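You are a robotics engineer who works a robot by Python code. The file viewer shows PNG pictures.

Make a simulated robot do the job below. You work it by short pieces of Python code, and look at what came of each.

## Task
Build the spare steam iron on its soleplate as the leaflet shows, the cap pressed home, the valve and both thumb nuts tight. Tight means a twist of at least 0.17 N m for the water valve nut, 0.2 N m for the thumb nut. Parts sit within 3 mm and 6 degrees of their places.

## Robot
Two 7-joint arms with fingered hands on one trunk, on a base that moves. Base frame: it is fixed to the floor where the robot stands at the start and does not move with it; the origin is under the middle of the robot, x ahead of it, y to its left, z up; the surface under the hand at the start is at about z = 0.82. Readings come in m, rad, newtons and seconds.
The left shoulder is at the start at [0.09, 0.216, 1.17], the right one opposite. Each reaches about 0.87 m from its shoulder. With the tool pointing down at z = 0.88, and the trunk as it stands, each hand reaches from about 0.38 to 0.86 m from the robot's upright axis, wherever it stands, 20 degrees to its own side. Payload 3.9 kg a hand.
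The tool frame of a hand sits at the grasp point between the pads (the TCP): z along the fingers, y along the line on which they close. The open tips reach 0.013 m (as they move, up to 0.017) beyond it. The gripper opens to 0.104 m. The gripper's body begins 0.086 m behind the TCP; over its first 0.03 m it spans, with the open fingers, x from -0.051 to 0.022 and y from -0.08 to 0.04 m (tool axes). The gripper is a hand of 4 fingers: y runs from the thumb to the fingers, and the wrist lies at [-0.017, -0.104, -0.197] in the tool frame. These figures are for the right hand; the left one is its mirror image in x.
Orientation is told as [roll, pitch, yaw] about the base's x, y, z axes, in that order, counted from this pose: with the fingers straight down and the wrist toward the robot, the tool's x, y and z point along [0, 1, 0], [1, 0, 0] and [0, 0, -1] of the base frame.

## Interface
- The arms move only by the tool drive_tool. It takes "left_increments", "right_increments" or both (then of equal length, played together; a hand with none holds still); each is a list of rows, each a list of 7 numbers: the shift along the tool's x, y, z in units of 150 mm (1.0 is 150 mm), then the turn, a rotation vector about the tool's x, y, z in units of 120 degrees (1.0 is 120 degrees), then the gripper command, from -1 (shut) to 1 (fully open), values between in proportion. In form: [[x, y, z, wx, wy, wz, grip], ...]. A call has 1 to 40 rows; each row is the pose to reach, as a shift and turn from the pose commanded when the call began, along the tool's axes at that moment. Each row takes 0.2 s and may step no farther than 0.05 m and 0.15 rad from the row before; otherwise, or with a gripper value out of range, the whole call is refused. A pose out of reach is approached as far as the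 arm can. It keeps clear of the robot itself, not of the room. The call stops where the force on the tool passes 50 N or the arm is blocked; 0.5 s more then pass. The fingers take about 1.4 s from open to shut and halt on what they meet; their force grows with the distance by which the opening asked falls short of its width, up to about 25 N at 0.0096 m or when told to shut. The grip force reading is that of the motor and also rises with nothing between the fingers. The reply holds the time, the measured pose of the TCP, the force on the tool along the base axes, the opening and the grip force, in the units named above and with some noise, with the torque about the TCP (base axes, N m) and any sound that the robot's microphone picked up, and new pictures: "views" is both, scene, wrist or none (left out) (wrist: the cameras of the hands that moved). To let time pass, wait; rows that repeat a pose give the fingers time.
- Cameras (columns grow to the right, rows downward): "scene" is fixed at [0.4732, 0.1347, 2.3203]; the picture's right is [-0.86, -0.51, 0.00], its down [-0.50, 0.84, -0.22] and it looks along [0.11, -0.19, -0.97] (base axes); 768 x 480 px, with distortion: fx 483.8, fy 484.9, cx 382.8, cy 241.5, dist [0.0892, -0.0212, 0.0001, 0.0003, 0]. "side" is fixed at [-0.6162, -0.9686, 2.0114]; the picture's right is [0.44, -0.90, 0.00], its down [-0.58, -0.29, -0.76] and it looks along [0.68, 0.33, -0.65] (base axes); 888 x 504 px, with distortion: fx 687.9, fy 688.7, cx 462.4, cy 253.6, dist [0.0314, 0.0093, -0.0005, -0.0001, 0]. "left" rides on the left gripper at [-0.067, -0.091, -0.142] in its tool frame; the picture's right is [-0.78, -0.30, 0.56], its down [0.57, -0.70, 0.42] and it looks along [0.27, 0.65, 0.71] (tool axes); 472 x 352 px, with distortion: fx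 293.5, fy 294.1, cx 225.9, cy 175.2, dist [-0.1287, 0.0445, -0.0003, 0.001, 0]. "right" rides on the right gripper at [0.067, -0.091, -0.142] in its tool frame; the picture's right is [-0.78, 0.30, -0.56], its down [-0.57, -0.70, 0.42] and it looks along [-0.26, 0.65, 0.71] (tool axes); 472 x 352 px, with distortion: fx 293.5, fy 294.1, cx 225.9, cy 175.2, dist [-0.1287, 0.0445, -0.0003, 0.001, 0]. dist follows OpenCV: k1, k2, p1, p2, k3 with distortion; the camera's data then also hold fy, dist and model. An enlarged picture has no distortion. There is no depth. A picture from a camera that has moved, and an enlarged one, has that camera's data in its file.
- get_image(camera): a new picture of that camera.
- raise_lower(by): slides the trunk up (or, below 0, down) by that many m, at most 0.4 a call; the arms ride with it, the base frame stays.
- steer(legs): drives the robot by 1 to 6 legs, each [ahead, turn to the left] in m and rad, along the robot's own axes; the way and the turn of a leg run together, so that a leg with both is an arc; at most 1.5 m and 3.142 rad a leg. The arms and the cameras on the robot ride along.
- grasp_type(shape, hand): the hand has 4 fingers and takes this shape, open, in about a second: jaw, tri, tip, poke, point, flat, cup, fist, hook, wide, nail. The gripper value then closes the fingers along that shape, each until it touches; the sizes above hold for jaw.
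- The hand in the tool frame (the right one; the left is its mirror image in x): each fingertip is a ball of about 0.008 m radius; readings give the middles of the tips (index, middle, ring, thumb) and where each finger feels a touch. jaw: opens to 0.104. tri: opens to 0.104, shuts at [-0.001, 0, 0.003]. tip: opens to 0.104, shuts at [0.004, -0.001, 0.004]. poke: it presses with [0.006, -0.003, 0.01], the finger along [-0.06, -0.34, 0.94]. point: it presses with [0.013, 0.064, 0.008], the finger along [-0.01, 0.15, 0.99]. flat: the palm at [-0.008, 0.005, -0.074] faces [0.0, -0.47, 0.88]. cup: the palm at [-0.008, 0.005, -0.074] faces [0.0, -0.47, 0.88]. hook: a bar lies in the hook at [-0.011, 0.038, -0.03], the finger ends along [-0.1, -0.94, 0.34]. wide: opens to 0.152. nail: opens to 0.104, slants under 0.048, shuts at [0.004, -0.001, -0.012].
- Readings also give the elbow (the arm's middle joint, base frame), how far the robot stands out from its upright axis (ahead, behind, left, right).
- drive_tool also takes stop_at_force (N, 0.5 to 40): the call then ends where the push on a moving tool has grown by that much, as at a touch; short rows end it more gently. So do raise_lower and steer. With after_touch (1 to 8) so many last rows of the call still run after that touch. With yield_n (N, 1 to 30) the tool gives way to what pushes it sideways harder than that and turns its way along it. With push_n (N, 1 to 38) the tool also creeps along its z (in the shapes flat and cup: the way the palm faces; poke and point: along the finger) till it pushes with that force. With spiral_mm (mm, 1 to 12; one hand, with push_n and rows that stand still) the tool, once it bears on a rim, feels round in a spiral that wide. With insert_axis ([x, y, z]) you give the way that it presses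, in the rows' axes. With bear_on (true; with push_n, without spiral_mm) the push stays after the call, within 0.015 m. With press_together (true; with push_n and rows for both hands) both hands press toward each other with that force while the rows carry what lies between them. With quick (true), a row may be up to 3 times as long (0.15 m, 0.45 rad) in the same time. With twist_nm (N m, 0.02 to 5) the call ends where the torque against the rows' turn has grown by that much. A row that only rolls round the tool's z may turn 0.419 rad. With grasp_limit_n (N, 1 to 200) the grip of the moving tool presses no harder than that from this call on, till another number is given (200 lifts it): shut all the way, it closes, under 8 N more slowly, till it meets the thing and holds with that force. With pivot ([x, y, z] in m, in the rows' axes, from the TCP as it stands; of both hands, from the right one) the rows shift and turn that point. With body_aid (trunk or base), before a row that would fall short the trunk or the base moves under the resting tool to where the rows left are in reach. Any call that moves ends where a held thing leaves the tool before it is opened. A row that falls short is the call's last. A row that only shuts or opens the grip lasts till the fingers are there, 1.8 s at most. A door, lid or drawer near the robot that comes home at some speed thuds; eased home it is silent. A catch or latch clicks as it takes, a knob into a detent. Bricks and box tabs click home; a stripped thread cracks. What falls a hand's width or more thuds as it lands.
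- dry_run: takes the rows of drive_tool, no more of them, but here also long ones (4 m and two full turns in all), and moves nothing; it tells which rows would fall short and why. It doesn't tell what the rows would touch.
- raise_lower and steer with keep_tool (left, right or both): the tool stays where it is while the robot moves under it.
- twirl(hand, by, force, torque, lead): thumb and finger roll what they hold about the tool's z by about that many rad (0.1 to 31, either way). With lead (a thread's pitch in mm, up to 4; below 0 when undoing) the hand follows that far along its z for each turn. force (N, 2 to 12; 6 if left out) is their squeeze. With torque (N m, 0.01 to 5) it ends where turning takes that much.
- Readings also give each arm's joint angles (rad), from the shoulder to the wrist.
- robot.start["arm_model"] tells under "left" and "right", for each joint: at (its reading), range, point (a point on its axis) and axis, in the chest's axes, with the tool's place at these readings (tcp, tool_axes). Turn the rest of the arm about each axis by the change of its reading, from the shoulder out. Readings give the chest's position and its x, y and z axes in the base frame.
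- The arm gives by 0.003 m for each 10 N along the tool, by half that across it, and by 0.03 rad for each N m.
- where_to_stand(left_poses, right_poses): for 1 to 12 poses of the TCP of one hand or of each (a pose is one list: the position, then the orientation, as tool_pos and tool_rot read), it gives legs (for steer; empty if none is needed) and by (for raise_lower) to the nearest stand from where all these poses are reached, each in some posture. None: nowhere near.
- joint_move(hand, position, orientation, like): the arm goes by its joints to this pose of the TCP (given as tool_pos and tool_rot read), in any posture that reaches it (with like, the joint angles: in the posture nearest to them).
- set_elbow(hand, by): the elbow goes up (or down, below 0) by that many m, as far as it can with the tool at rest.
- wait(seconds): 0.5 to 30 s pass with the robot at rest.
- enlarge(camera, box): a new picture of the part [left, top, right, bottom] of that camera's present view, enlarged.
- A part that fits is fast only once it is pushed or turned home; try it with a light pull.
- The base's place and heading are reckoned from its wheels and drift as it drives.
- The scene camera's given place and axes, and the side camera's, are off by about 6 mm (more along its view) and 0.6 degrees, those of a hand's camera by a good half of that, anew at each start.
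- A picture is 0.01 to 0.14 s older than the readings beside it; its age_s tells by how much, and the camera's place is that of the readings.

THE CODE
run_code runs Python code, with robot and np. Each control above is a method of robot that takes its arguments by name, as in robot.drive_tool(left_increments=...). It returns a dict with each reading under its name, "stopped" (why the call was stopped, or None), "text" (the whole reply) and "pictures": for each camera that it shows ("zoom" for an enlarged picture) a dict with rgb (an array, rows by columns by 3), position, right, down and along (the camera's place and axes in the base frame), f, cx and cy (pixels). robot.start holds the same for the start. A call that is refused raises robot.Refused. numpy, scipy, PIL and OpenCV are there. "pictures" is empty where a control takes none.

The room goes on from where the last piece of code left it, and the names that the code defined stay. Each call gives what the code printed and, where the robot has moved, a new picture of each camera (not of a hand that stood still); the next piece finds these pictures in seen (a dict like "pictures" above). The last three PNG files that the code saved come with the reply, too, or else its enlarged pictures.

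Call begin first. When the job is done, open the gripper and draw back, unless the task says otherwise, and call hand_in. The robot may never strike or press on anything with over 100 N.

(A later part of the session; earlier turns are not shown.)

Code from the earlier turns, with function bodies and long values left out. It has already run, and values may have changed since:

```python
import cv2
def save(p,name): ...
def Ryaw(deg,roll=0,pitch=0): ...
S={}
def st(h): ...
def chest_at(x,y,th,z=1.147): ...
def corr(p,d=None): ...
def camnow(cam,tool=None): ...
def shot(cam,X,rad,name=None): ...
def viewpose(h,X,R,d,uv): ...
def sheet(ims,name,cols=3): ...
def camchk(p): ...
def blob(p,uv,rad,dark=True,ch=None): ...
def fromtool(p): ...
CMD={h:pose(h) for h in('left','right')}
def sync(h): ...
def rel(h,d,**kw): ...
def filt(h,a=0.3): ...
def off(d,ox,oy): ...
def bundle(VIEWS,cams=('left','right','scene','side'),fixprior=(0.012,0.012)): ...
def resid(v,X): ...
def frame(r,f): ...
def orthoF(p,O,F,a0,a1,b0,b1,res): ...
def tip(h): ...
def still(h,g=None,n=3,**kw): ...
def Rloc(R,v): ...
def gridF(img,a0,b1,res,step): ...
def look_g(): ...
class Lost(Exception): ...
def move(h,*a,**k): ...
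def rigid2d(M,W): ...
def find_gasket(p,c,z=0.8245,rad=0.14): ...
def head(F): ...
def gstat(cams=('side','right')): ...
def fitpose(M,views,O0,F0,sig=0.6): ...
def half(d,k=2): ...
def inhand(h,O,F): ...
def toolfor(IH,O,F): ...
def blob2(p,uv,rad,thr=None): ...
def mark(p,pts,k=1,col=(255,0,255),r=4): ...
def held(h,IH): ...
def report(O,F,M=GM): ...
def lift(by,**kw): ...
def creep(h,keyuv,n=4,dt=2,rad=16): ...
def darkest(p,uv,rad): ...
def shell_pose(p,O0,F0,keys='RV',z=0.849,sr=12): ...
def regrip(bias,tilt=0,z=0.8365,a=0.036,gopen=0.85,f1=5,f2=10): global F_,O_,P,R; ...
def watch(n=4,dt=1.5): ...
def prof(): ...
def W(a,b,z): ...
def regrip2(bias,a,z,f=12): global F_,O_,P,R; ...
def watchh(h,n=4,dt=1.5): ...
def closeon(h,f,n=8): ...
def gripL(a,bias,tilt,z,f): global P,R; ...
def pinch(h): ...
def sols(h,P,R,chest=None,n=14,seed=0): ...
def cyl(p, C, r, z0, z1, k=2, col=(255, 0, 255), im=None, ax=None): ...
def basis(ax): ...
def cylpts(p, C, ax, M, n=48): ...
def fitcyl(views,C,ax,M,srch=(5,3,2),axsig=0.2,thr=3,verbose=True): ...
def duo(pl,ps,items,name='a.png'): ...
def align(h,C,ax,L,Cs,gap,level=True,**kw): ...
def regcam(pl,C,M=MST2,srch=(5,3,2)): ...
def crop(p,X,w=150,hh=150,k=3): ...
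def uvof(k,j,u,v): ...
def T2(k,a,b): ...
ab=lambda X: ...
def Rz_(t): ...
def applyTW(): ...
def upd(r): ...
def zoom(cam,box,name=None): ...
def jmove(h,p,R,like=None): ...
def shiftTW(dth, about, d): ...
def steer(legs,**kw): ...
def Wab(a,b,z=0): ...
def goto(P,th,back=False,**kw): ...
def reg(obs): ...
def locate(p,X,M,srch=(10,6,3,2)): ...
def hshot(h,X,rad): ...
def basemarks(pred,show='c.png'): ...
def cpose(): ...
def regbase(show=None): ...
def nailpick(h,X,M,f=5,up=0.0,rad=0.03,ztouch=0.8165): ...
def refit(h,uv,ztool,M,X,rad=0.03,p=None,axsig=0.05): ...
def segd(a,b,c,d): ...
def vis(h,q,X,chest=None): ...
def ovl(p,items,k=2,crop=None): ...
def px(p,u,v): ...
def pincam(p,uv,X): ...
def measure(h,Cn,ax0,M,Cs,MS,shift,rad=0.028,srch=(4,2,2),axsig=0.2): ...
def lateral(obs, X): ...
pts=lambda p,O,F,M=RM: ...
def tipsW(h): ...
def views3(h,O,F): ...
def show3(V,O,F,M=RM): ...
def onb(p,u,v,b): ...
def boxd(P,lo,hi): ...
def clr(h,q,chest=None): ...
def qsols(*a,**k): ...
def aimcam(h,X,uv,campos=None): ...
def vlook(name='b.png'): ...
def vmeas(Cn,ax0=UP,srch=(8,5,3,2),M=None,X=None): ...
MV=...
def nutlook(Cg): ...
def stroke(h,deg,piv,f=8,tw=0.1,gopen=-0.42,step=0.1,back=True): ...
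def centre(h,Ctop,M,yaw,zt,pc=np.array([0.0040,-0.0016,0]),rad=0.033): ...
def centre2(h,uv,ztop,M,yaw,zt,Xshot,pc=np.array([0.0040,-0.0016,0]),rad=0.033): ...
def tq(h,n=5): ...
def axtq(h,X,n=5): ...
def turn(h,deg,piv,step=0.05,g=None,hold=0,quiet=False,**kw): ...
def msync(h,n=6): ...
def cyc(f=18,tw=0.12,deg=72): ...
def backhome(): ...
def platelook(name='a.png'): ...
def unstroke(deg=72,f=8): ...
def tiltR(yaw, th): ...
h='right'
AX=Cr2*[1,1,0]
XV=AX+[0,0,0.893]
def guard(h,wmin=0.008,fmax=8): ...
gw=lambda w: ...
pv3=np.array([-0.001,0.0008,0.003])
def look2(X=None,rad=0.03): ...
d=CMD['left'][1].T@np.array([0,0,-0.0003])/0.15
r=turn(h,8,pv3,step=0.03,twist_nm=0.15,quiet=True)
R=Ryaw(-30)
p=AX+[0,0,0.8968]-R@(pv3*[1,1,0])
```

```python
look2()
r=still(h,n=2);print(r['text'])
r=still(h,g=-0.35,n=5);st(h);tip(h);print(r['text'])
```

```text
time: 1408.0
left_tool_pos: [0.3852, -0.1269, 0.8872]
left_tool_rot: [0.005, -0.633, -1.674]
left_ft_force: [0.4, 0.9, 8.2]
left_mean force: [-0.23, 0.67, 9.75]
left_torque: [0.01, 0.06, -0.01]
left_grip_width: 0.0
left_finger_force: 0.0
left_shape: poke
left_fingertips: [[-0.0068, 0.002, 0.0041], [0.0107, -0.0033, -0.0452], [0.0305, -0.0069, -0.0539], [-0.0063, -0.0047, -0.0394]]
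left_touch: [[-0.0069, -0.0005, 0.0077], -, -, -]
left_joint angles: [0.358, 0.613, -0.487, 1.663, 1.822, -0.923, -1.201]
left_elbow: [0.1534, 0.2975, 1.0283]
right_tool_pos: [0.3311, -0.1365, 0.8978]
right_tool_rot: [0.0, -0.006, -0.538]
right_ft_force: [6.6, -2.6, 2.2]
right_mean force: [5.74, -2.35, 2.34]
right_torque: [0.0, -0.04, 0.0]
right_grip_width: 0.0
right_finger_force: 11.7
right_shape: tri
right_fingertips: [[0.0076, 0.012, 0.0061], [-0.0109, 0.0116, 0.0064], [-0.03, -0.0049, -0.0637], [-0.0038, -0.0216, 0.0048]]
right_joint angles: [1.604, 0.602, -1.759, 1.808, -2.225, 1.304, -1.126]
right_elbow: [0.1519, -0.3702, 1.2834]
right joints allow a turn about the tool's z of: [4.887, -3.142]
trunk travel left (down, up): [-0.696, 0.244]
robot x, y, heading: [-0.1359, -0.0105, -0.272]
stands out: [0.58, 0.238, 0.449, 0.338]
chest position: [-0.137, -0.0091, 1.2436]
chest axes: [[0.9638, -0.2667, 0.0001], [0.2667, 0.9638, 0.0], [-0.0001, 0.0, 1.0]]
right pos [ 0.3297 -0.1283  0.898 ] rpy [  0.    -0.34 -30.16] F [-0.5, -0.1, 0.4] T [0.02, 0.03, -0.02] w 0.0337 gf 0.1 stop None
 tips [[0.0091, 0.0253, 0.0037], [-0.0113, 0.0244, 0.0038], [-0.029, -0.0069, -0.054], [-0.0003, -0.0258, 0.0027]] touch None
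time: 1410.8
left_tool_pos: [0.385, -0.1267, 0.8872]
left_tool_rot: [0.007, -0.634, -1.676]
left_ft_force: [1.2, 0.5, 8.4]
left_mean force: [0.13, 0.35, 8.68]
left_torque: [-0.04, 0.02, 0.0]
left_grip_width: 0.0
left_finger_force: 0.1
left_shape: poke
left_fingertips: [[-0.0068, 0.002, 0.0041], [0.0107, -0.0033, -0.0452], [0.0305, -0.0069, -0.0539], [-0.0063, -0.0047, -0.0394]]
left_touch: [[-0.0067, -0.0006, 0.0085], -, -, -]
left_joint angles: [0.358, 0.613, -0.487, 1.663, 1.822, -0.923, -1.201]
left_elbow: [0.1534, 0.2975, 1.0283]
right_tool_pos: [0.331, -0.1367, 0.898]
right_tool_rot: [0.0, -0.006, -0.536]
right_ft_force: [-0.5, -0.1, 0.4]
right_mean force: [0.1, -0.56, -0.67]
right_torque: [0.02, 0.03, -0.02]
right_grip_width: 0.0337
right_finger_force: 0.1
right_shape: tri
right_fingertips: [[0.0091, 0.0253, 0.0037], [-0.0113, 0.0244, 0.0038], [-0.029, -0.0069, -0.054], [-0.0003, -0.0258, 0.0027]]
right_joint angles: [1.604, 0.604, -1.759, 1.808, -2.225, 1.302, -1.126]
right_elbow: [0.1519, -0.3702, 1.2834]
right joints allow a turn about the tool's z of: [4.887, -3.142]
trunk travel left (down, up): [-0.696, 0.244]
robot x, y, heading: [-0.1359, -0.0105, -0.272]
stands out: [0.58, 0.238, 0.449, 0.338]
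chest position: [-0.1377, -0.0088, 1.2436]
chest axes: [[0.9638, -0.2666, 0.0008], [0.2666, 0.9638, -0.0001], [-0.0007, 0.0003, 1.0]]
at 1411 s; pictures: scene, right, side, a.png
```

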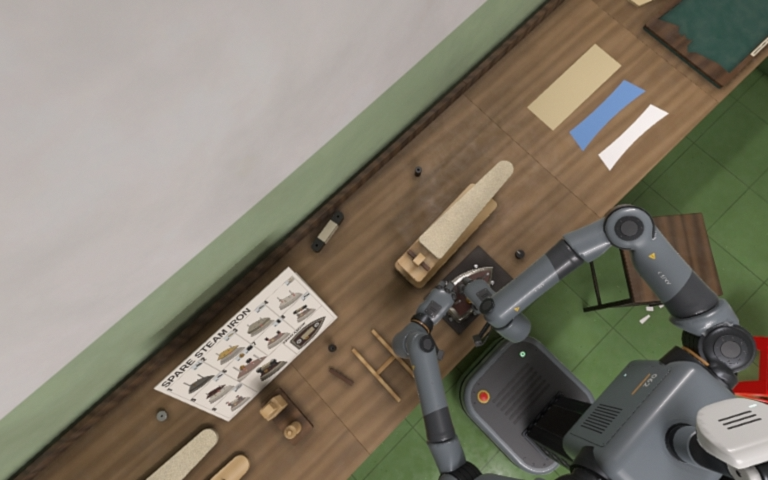

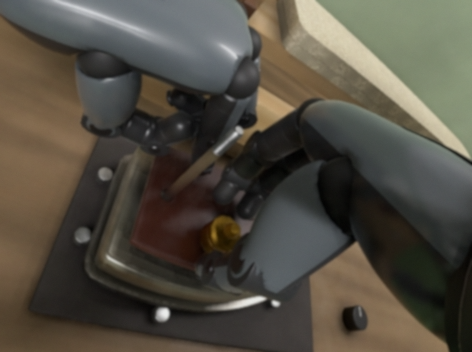

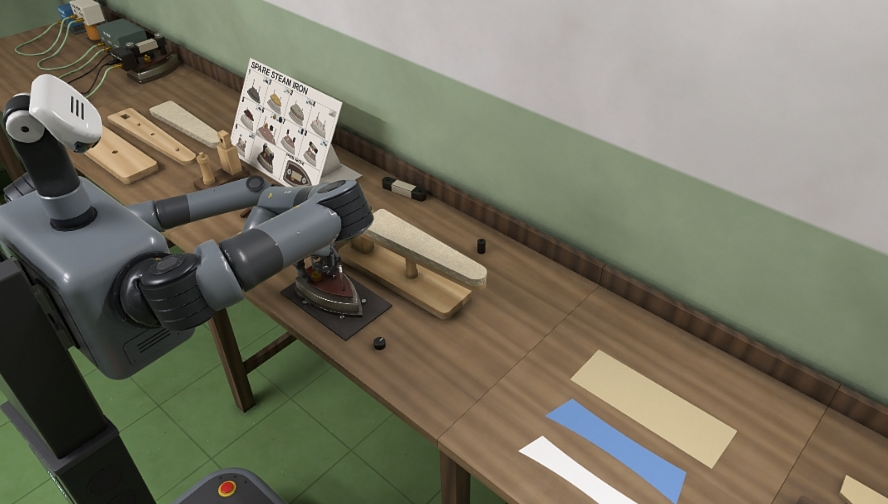

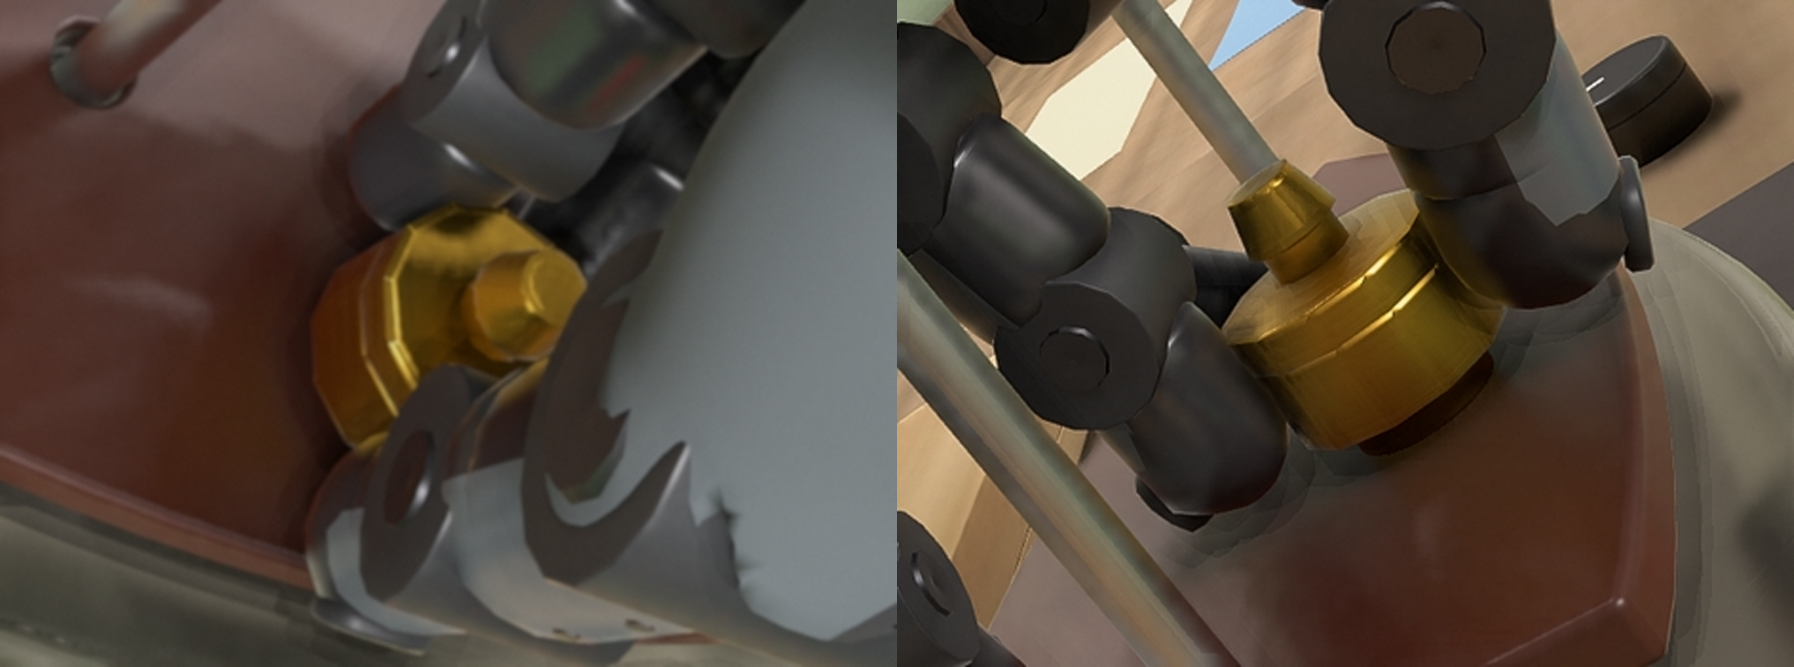

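```python
msync(h,3)
R=Ryaw(-30);p=AX+[0,0,0.8960]-R@(pv3*[1,1,0])
move(h,p,R,g=-0.43,step=0.003,astep=0.1,hold=2);st(h)
pr=hshot('right',XV,0.03);Cr3=locate(pr,AX+[0,0,0.9085],MV,srch=(4,3,2));print(Cr3,'in tool',R.T@(Cr3-CMD[h][0]))
for w in (0.024,0.020,0.016):
    still(h,g=gw(w),n=3,grasp_limit_n=5);print(w,S[h+'_grip_width'],S[h+'_finger_force'],S[h+'_ft_force'],S.get(h+'_touch'),S[h+'_fingertips'])
look2()
```

```text
msync [ 0.3297 -0.1283  0.898 ] [  0.    -0.34 -30.16]
off by [-5.4818  1.7293 -2.3   ]
right pos [ 0.3191 -0.1242  0.8937] rpy [ -0.23   0.11 -29.87] F [0.5, 0.5, 1.0] T [0.0, -0.03, 0.01] w 0.03 gf 0.0 stop None
[ 0.3243 -0.1284  0.9085] in tool [-0.0022  0.0009 -0.0125]
0.024 0.0244 0.1 [2.4, -1.5, 3.5] [[0.0127, 0.022, 0.0124], None, None, None] [[0.0085, 0.022, 0.0038], [-0.0109, 0.0201, 0.0041], [-0.029, -0.0069, -0.054], [0.0001, -0.0211, 0.0028]]
0.02 0.021 4.3 [4.0, -1.2, 2.8] [[0.0128, 0.0207, 0.013], None, None, None] [[0.0086, 0.0212, 0.0038], [-0.0111, 0.0185, 0.0045], [-0.0295, -0.007, -0.0611], [0.0012, -0.0163, 0.0019]]
0.016 0.0199 4.8 [4.1, -1.6, 2.2] [[0.0126, 0.0215, 0.0137], None, None, None] [[0.0095, 0.0205, 0.0032], [-0.0103, 0.0176, 0.0039], [-0.0304, -0.0057, -0.0621], [0.0004, -0.0163, 0.003]]
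at 1417 s; pictures: scene, right, side, a.png
```

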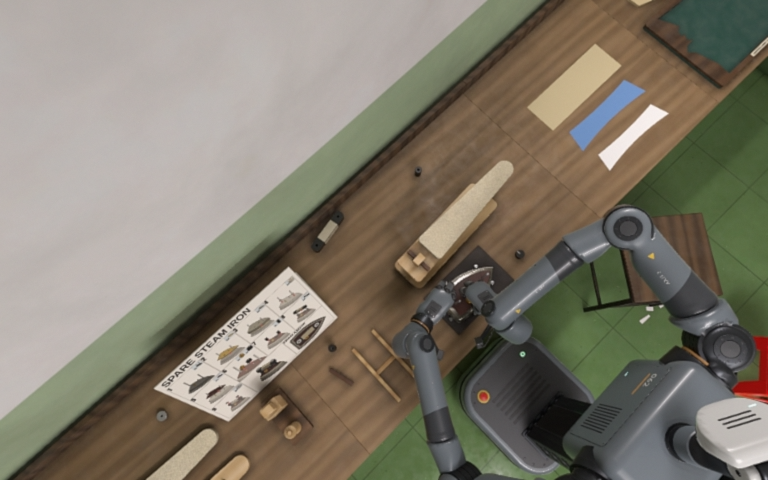

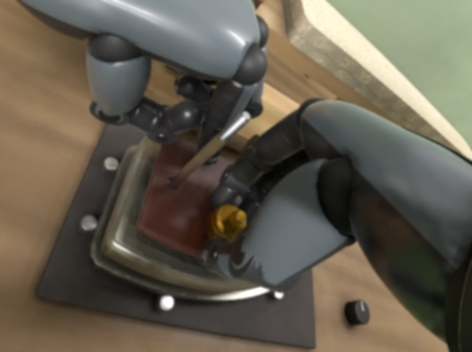

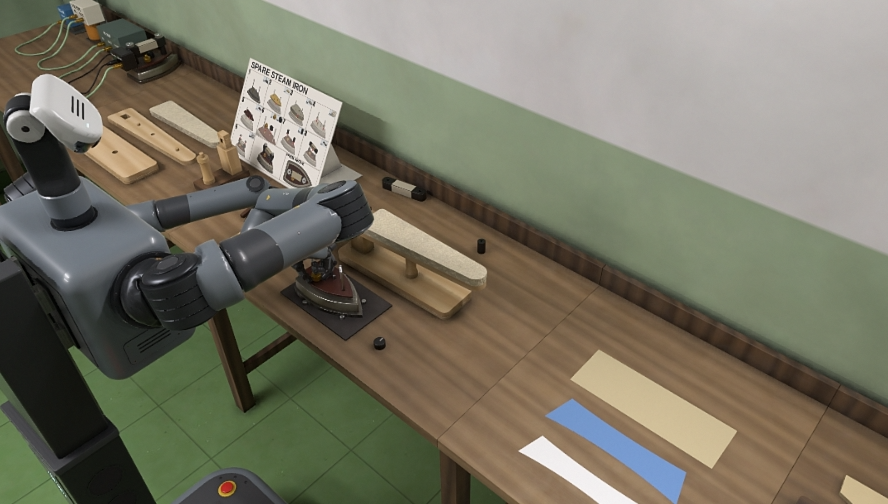

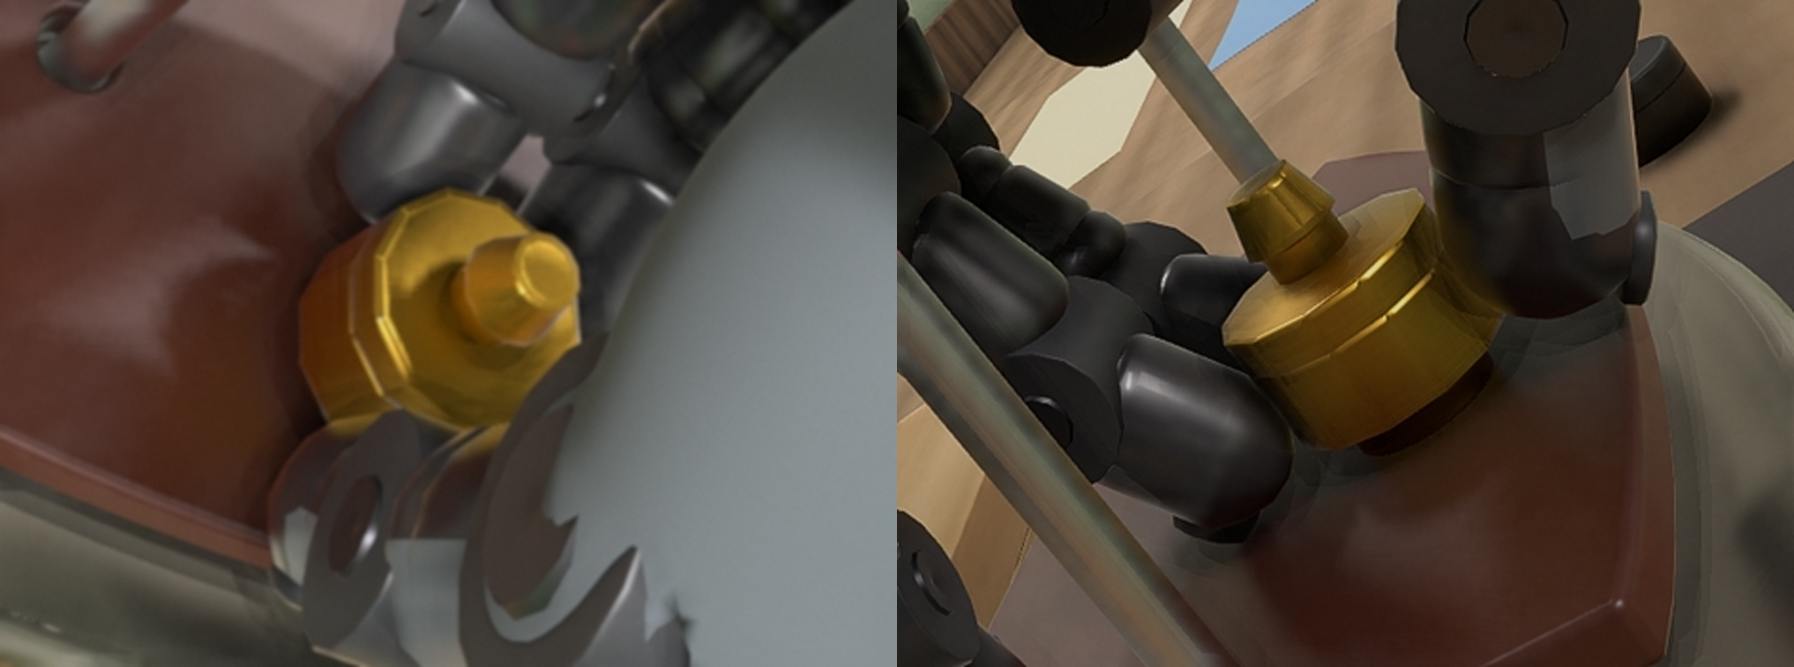

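```python
still(h,g=-0.43,n=4);rel(h,[0,0,0.002],step=0.001);st(h);tip(h)
yv=CMD[h][1][:,1]
for i in range(5):
    rel(h,yv*0.0015,step=0.001,hold=1);print(np.array(S[h+'_tool_pos']),S[h+'_ft_force'],S.get(h+'_touch'),S[h+'_fingertips'][3])
    if np.linalg.norm(S[h+'_ft_force'])>4:break
nb=i+1
look2()
```

```text
off by [-5.9918  2.9193 -1.9   ]
right pos [ 0.3186 -0.1231  0.8961] rpy [ -0.23   0.4  -29.87] F [0.6, -0.8, 0.2] T [0.0, -0.02, 0.0] w 0.0273 gf 0.1 stop None
 tips [[0.0092, 0.0224, 0.0042], [-0.0115, 0.0233, 0.0036], [-0.0296, -0.0067, -0.0538], [0.0, -0.0231, 0.0032]] touch None
resync right [-5.9918  2.9193 -1.9   ]
[ 0.3268 -0.1258  0.8988] [0.9, 0.1, -0.5] None [0.0, -0.0231, 0.0032]
[ 0.3284 -0.1282  0.8986] [-0.2, 0.1, 1.1] None [0.0, -0.0231, 0.0032]
[ 0.3286 -0.1276  0.8987] [-1.1, 0.7, 1.4] None [-0.0007, -0.0245, 0.0024]
[ 0.3296 -0.1281  0.8985] [-1.4, 2.4, 1.4] None [0.0002, -0.0253, 0.0031]
[ 0.3308 -0.1288  0.8981] [-2.1, 1.4, -0.4] None [-0.0005, -0.0255, 0.004]
at 1425 s; pictures: scene, right, side, a.png
```

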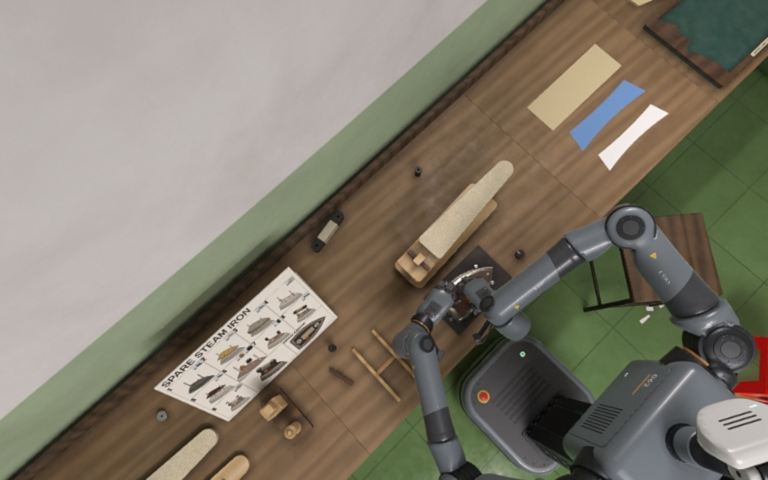

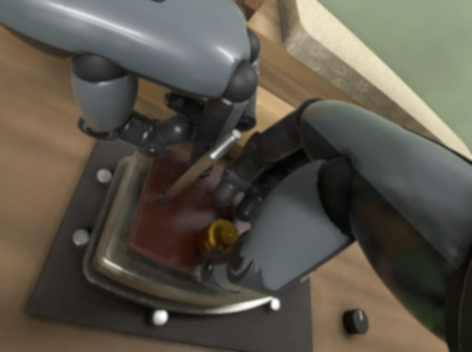

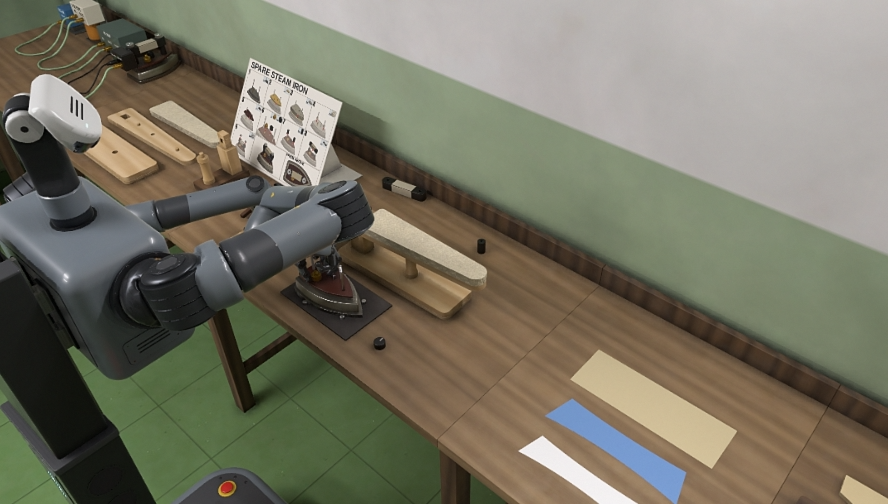

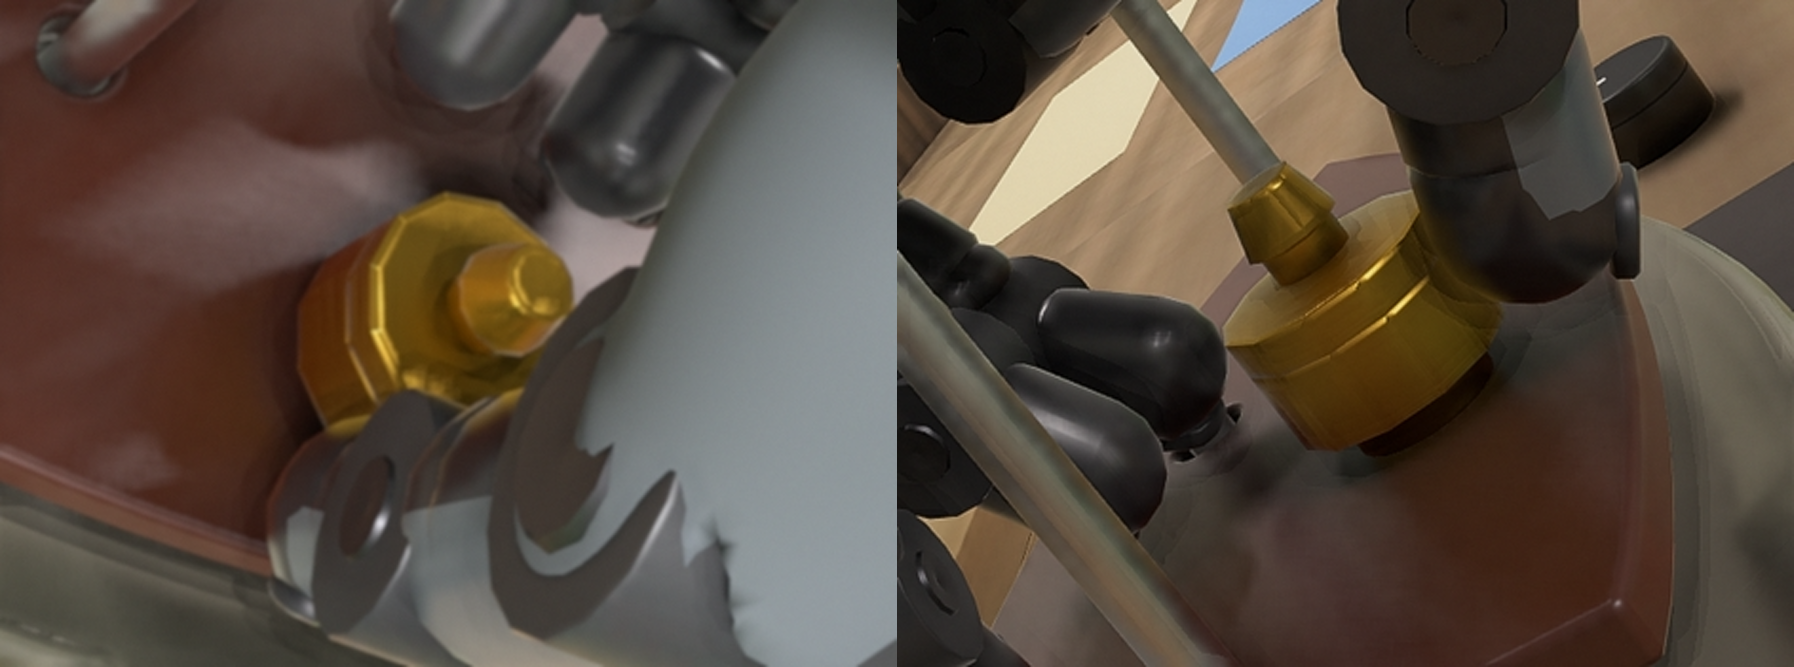

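```python
Rl=CMD['left'][1]
for i in range(5):
    d=Rl.T@np.array([0,0,0.0012])/0.15
    r=upd(robot.drive_tool(left_increments=[[*map(float,d),0,0,0,-1]]*3));print('L',r.get('left_mean force'),S['left_ft_force'],S.get('left_touch'),'| R',S['right_ft_force'],S.get('right_touch'))
    if S['left_ft_force'][2]<0.7 and S.get('left_touch') is None:break
r=upd(robot.wait(seconds=1));print('L',r.get('left_mean force'),S.get('left_touch'),'| R',r.get('right_mean force'),S.get('right_touch'),S['right_fingertips'])
msync('left',2);look2()
```

```text
L [0.14, -1.23, 6.91] [-0.5, -1.4, 6.2] [[-0.0066, -0.0015, 0.0085], None, None, None] | R [-2.3, 2.0, -0.5] None
L [0.22, -0.6, 5.32] [0.7, -0.1, 5.3] [[-0.007, -0.0015, 0.0078], None, None, None] | R [-2.6, 1.2, -0.6] None
L [-0.58, -1.04, 4.0] [0.1, -1.3, 4.3] [[-0.0075, -0.001, 0.0082], None, None, None] | R [-2.6, 1.2, 0.5] None
L [-0.68, -1.06, 2.91] [-0.7, -1.1, 1.7] [[-0.0073, -0.0008, 0.0094], None, None, None] | R [-2.5, 1.6, 0.0] None
L [0.14, -0.85, 1.51] [0.3, -1.8, 1.3] [[-0.0068, -0.0023, 0.0087], None, None, None] | R [-3.0, 1.3, 1.5] None
L [-0.15, -0.57, 1.47] [[-0.0062, -0.0022, 0.0088], None, None, None] | R [-2.55, 1.62, 0.36] None [[0.0092, 0.0224, 0.0042], [-0.0115, 0.0233, 0.0036], [-0.0296, -0.0067, -0.0538], [-0.0005, -0.0268, 0.0038]]
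msync [ 0.3849 -0.116   0.8897] [  0.29 -36.04 -95.42]
at 1430 s; pictures: scene, side, a.png
```

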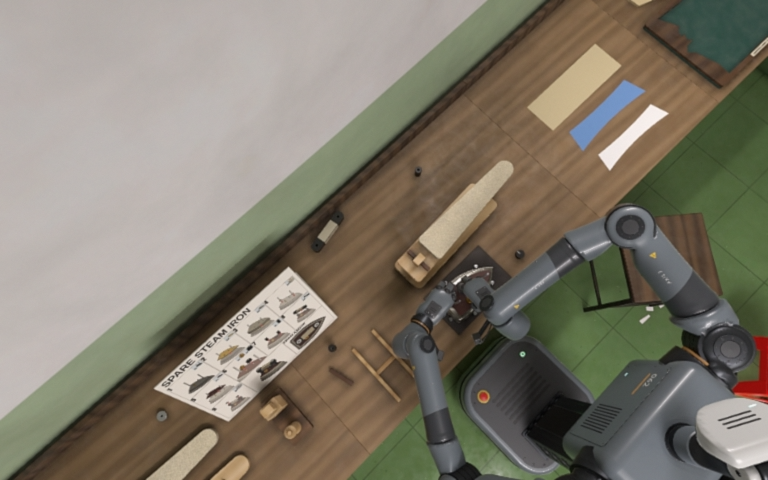

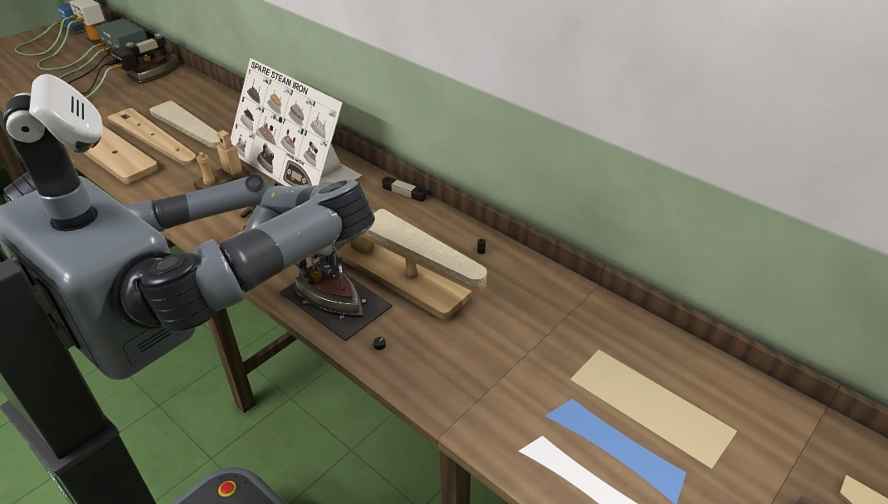

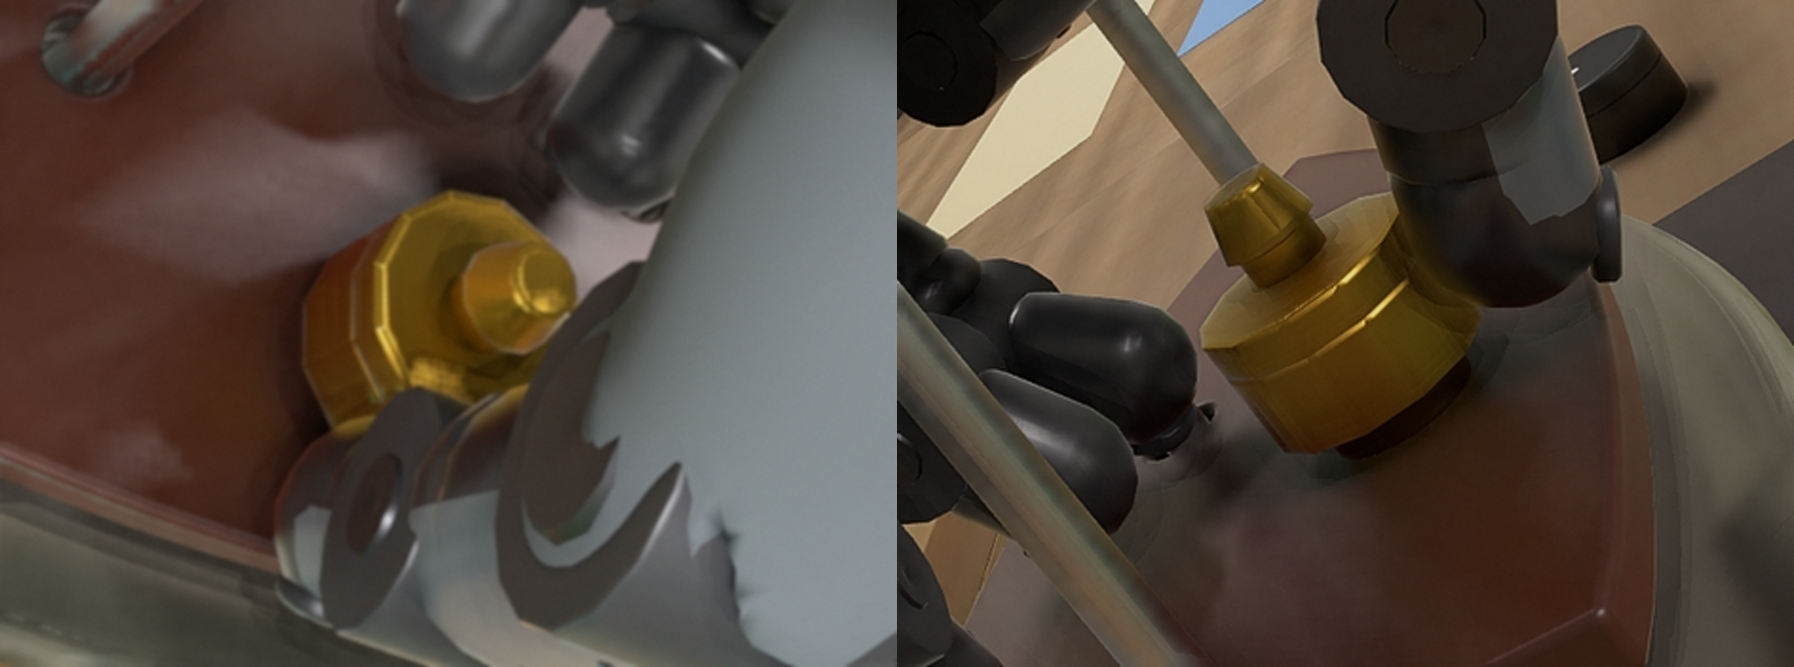

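```python
for i in range(4):
    d=Rl.T@np.array([0,0,0.002])/0.15
    r=upd(robot.drive_tool(left_increments=[[*map(float,d),0,0,0,-1]]*3));print('L',r.get('left_mean force'),S['left_ft_force'],S.get('left_touch'),'| R',S['right_ft_force'],S.get('right_touch'))
r=upd(robot.wait(seconds=1));print('L',r.get('left_mean force'),S.get('left_touch'),'| R',r.get('right_mean force'),S.get('right_touch'),S['right_fingertips'])
msync('left',2);look2()
```

```text
L [-0.2, -0.38, 0.67] [-0.4, -1.5, 1.0] [[-0.0075, -0.0049, 0.0087], None, None, None] | R [-1.3, 1.8, 1.3] None
L [-0.11, 0.1, -0.14] [-0.9, 0.0, -0.5] None | R [-1.2, 0.9, -0.2] [None, None, None, [-0.0002, -0.0201, 0.0039]]
L [-0.15, 0.08, 0.12] [0.2, 0.2, -0.9] None | R [-0.6, 0.5, 0.5] [None, None, None, [0.0001, -0.0193, 0.0043]]
L [-0.17, -0.15, -0.1] [0.1, -0.1, -0.2] None | R [-0.8, 0.6, 0.0] [None, None, None, [0.0, -0.0186, 0.0027]]
L [0.14, 0.23, 0.06] None | R [-1.66, 0.89, -0.16] [None, None, None, [0.0001, -0.0193, 0.0033]] [[0.0092, 0.0224, 0.0042], [-0.0115, 0.0233, 0.0036], [-0.0296, -0.0067, -0.0538], [-0.0003, -0.0242, 0.0033]]
msync [ 0.3855 -0.1165  0.8977] [  0.23 -35.98 -95.36]
at 1435 s; pictures: scene, left, side, a.png
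```

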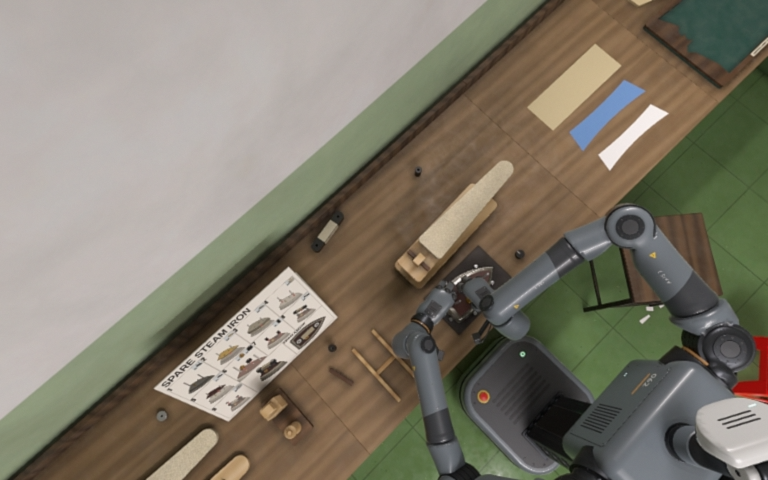

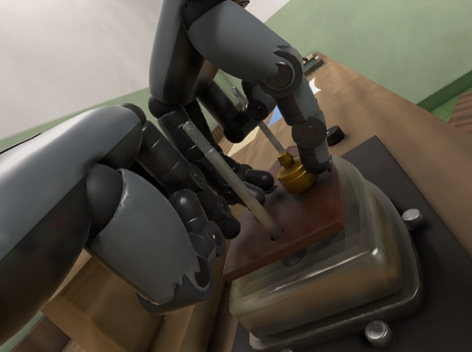

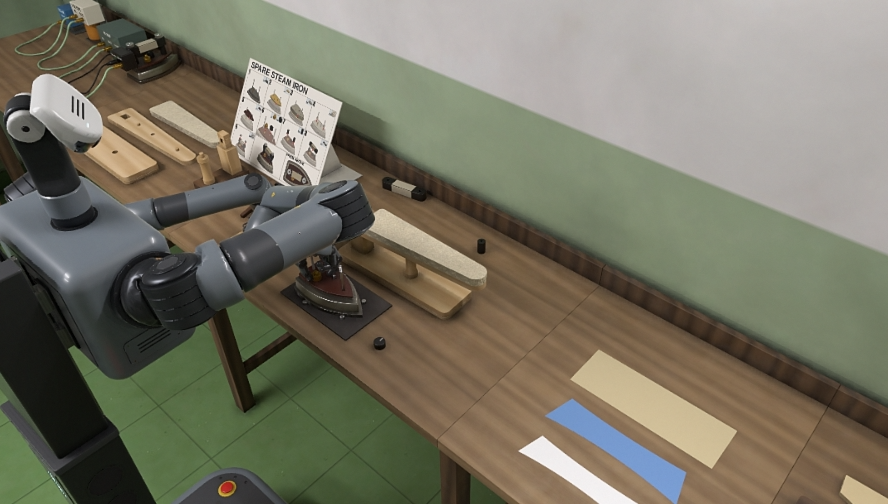

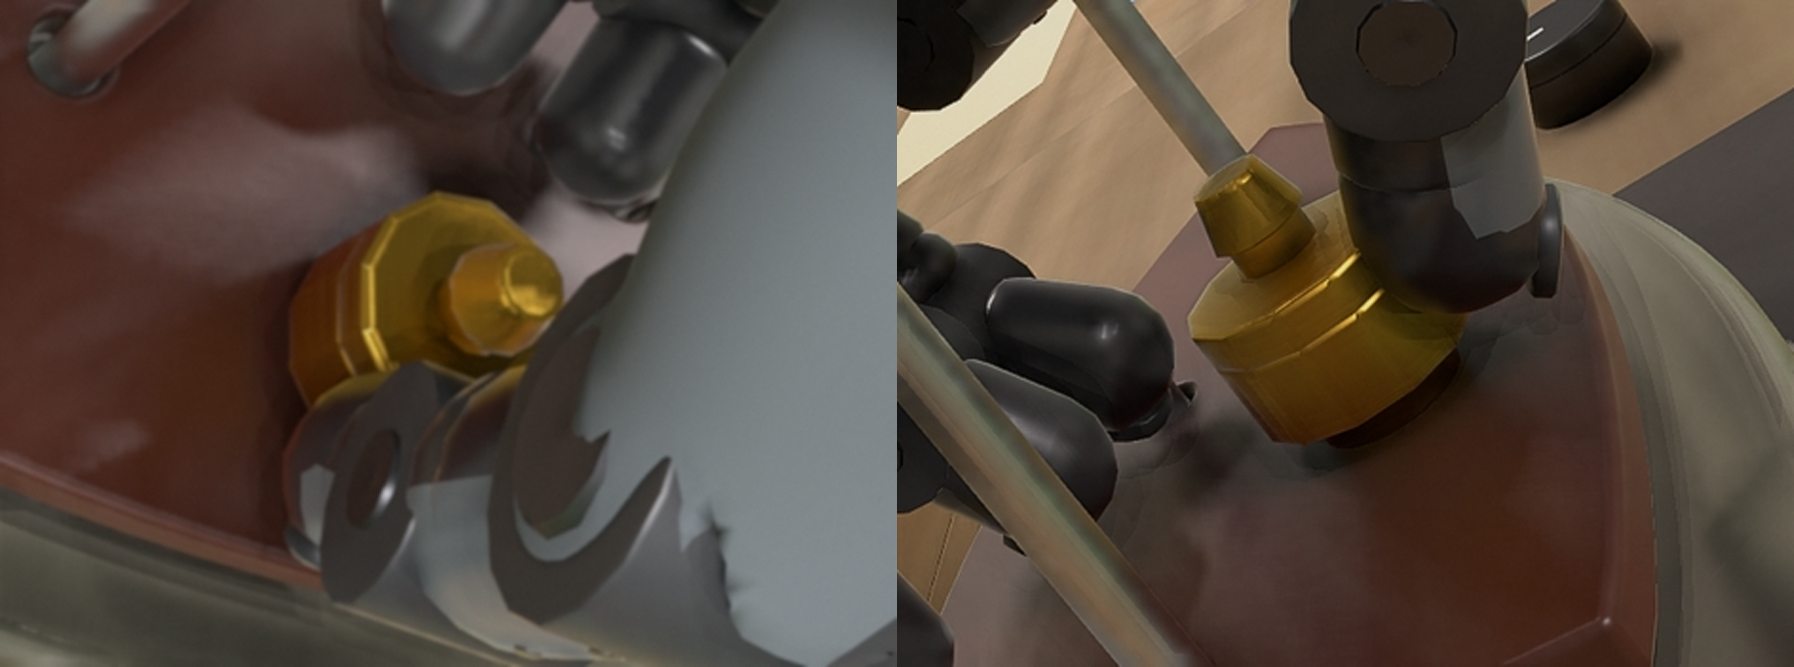

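```python
rel(h,-yv*0.0065,step=0.002);st(h)
for k in ['GH','GM','SH','Og','Oh','Ot','Ob','Oj','SP','HP','spA','RP','V3','STG','MST','MST3','MST4','MVS','MCAP','MNUT','MPO','LOC','BOX']:
    print(k,globals()[k] if len(str(globals()[k]))<900 else str(globals()[k])[:900])
import os;print(os.listdir('.'))
```

```text
right pos [ 0.3266 -0.1283  0.8975] rpy [  0.29   0.   -29.7 ] F [0.1, 0.1, -0.8] T [-0.04, 0.0, 0.02] w 0.0306 gf 0.1 stop None
GH [[ 0.2981 -0.5668  0.8244]
 [ 0.2695 -0.5378  0.8244]
 [ 0.2328 -0.5577  0.8245]
 [ 0.1912 -0.5331  0.8244]]
GM {'R': (0, 0, 0), 'V': (0.036, -0.019, 0), 'P': (0.065, 0.011, 0), 'F': (0.112, 0, 0), 'N': (0.1515, 0, 0), 'cL': (-0.0177, 0.0388, 0), 'cR': (-0.0177, -0.0388, 0)}
SH {'R': array([ 0.3008, -0.6116,  0.849 ]), 'F': array([ 0.2066, -0.5509,  0.8488])}
Og [ 0.0707 -0.4728  0.8245]
Oh [ 0.3557 -0.0954  0.8678]
Ot [ 0.3547 -0.0941  0.9478]
Ob [ 0.4182 -0.7289  0.8207]
Oj [ 0.3548 -0.0942  0.828 ]
SP {'F': array([ 0.3245, -0.2019,  0.9585]), 'P': array([ 0.3478, -0.1597,  0.8919]), 'R': array([ 0.3547, -0.0941,  0.9582]), 'V': array([ 0.3267, -0.1238,  0.8933]), 'fL': array([ 0.3517, -0.2337,  0.8345]), 'fR': array([ 0.2851, -0.2152,  0.834 ]), 'mL': array([ 0.407 , -0.1399,  0.8345]), 'mR': array([ 0.2864, -0.106 ,  0.8343]), 'rL': array([ 0.3888, -0.0655,  0.8341]), 'rR': array([ 0.3407, -0.052 ,  0.8343])}
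HP [[ 0.     0.     0.   ]
 [ 0.036 -0.019  0.   ]
 [ 0.065  0.011  0.   ]
 [ 0.112  0.     0.   ]]
spA [ 0.5996 -0.0135  0.8281]
RP {'R': array([0.5082, 0.1948, 0.8388]), 'V': array([0.4804, 0.1652, 0.8386]), 'P': array([0.5014, 0.1293, 0.839 ]), 'F': array([0.4782, 0.0873, 0.8388]), 'post': array([0.5999, 0.199 , 0.8578]), 'nut': array([0.3483, 0.1196, 0.8334]), 'N': array([0.4702, 0.056 , 0.8371]), 'cL': array([0.547 , 0.1985, 0.8371]), 'cR': array([0.4778, 0.2168, 0.8377])}
V3 ({'position': array([0.2844, 0.0367, 1.162 ]), 'right': array([-0.6017, -0.5767, -0.5525]), 'down': array([-0.3894,  0.8158, -0.4275]), 'along': array([ 0.6973, -0.042 , -0.7155]), 'f': 503.4, 'cx': 10.4, 'cy': 270.7, 'age_s': 0.122, 'rgb': array([[[ 55,  59,  48],
        [ 56,  60,  50],
        [ 56,  60,  50],
        ...,
        [ 68,  53,  40],
        [ 70,  55,  41],
        [ 68,  54,  40]],

       [[ 59,  63,  52],
        [ 57,  61,  51],
        [ 57,  60,  50],
        ...,
        [ 69,  54,  40],
        [ 69,  54,  40],
        [ 70,  55,  41]],

       [[ 56,  60,  49],
        [ 57,  61,  51],
        [ 60,  61,  51],
        ...,
        [ 69,  55,  41],
        [ 72,  56,  42],
        [ 73,  57,  44]],

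       ...,

       [[107,  83,  61],
        [106,  83,  60],
        [105,  82,  59],
        ...,
        [ 78,  74,  67],
        [ 88,  83,  77],
        [ 56,
STG [ 0.2561 -0.3366  0.817 ]
MST [('full', 0.002, 0), ('sil', 0.003, 0.003, 0.013)]
MST3 [('full', 0.002, 0), ('sil', 0.00285, 0.003, 0.015), ('sil', 0.003, 0.02, 0.03)]
MST4 [('sil', 0.00285, 0.004, 0.015), ('near', 0.00285, 0.0165), ('sil', 0.003, 0.02, 0.03)]
MVS [('full', 0.0028, 0), ('sil', 0.0038, 0.003, 0.011)]
MCAP [('full', 0.0128, 0.0002), ('near', 0.013, 0.0157), ('sil', 0.013, 0.002, 0.014)]
MNUT [('full', 0.0138, 0), ('full', 0.003, 0), ('near', 0.0135, 0.012)]
MPO [('full', 0.011, 0), ('near', 0.011, 0.037), ('sil', 0.011, 0.002, 0.035)]
LOC {'spB': array([ 0.5156, -0.7662,  0.8304]), 'cap': array([ 0.4331, -0.9893,  0.836 ]), 'valve': array([ 0.6841, -0.4717,  0.847 ]), 'post1': array([ 0.6586, -0.4084,  0.8562]), 'nut2': array([0.9193, 0.6008, 0.8334])}
BOX {'board': ([-0.05, 0.116, 0.8], [0.39, 0.22, 0.975]), 'studs': ([0, -0.003, 0.8], [0.112, 0.003, 0.96]), 'table': ([-2, -0.128, 0.7], [2, 0.5, 0.821]), 'leaflet': ([-0.77, 0.24, 0.8], [-0.285, 0.45, 1.11])}
['now.json', '.link', 'ov_side.png', '.new', 'ov_left.png', 'a.png', '.mark', 'c.png', 'scene.png', '.shown', 'printed.txt', 'pics', 'ov_scene.png', 'side.png', 'b.png', 'right.png']
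at 1437 s; pictures: scene, right, side
```

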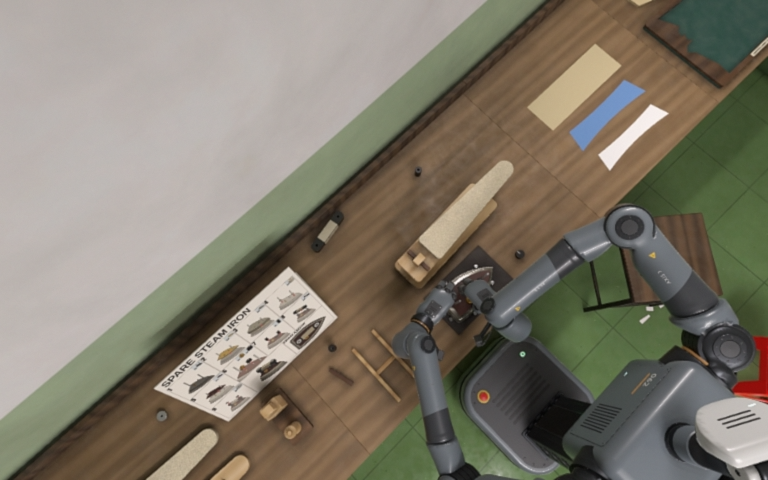

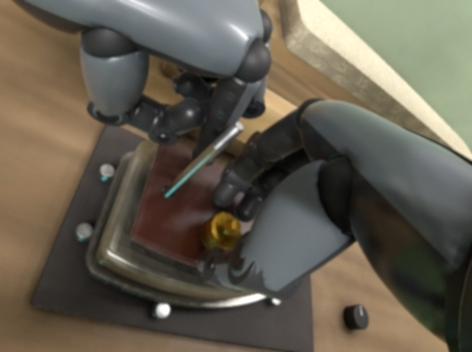

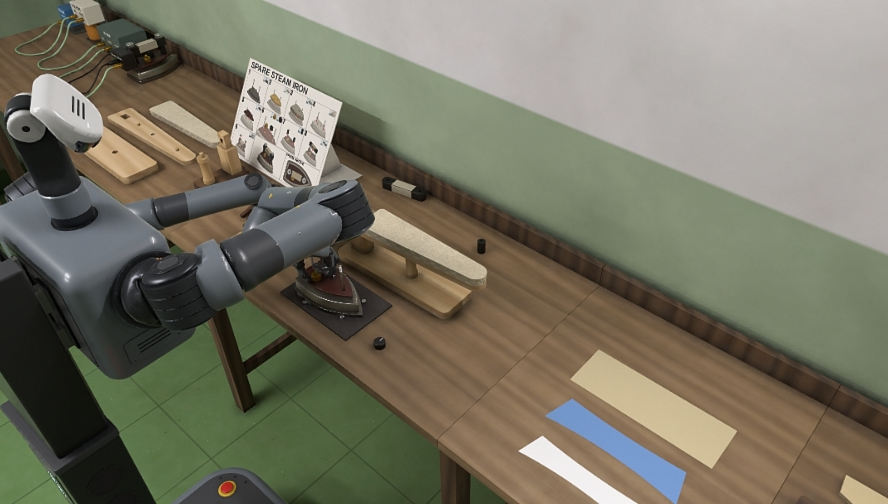

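```python
print(os.listdir('pics')[:60])
p=zoom('side',[228,52,350,125]);save(p,'a.png')
p=zoom('side',[222,110,344,185]);save(p,'b.png')
p=zoom('scene',[170,290,340,400]);save(p,'c.png')
```

```text
['294_right.json', '011_zoom.png', '001_scene.png', '1429_zoom.json', '371_right.json', '624_zoom.json', '786_zoom.png', '298_zoom.json', '178_left.png', '404_zoom.png', '482_zoom.json', '544_left.json', '149_right.json', '1086_zoom.json', '176_zoom.json', '477_zoom.json', '513_scene.png', '090_zoom.json', '462_right.json', '824_right.png', '371_left.png', '868_side.json', '422_right.png', '703_zoom.png', '636_left.json', '1296_scene.json', '1234_left.png', '651_zoom.png', '1087_scene.json', '747_left.png', '990_zoom.json', '366_scene.json', '802_left.png', '139_right.png', '484_zoom.json', '583_zoom.json', '664_left.png', '475_zoom.png', '411_zoom.json', '557_scene.json', '075_zoom.png', '229_right.json', '857_side.png', '903_zoom.json', '747_scene.png', '822_zoom.png', '1351_scene.json', '325_scene.png', '618_zoom.json', '933_zoom.png', '1384_scene.json', '607_zoom.png', '184_zoom.png', '352_right.json', '268_side.json', '849_scene.json', '178_side.png', '1384_left.json', '1566_side.json', '054_left.png']
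at 1437 s; pictures: a.png, b.png, c.png
```

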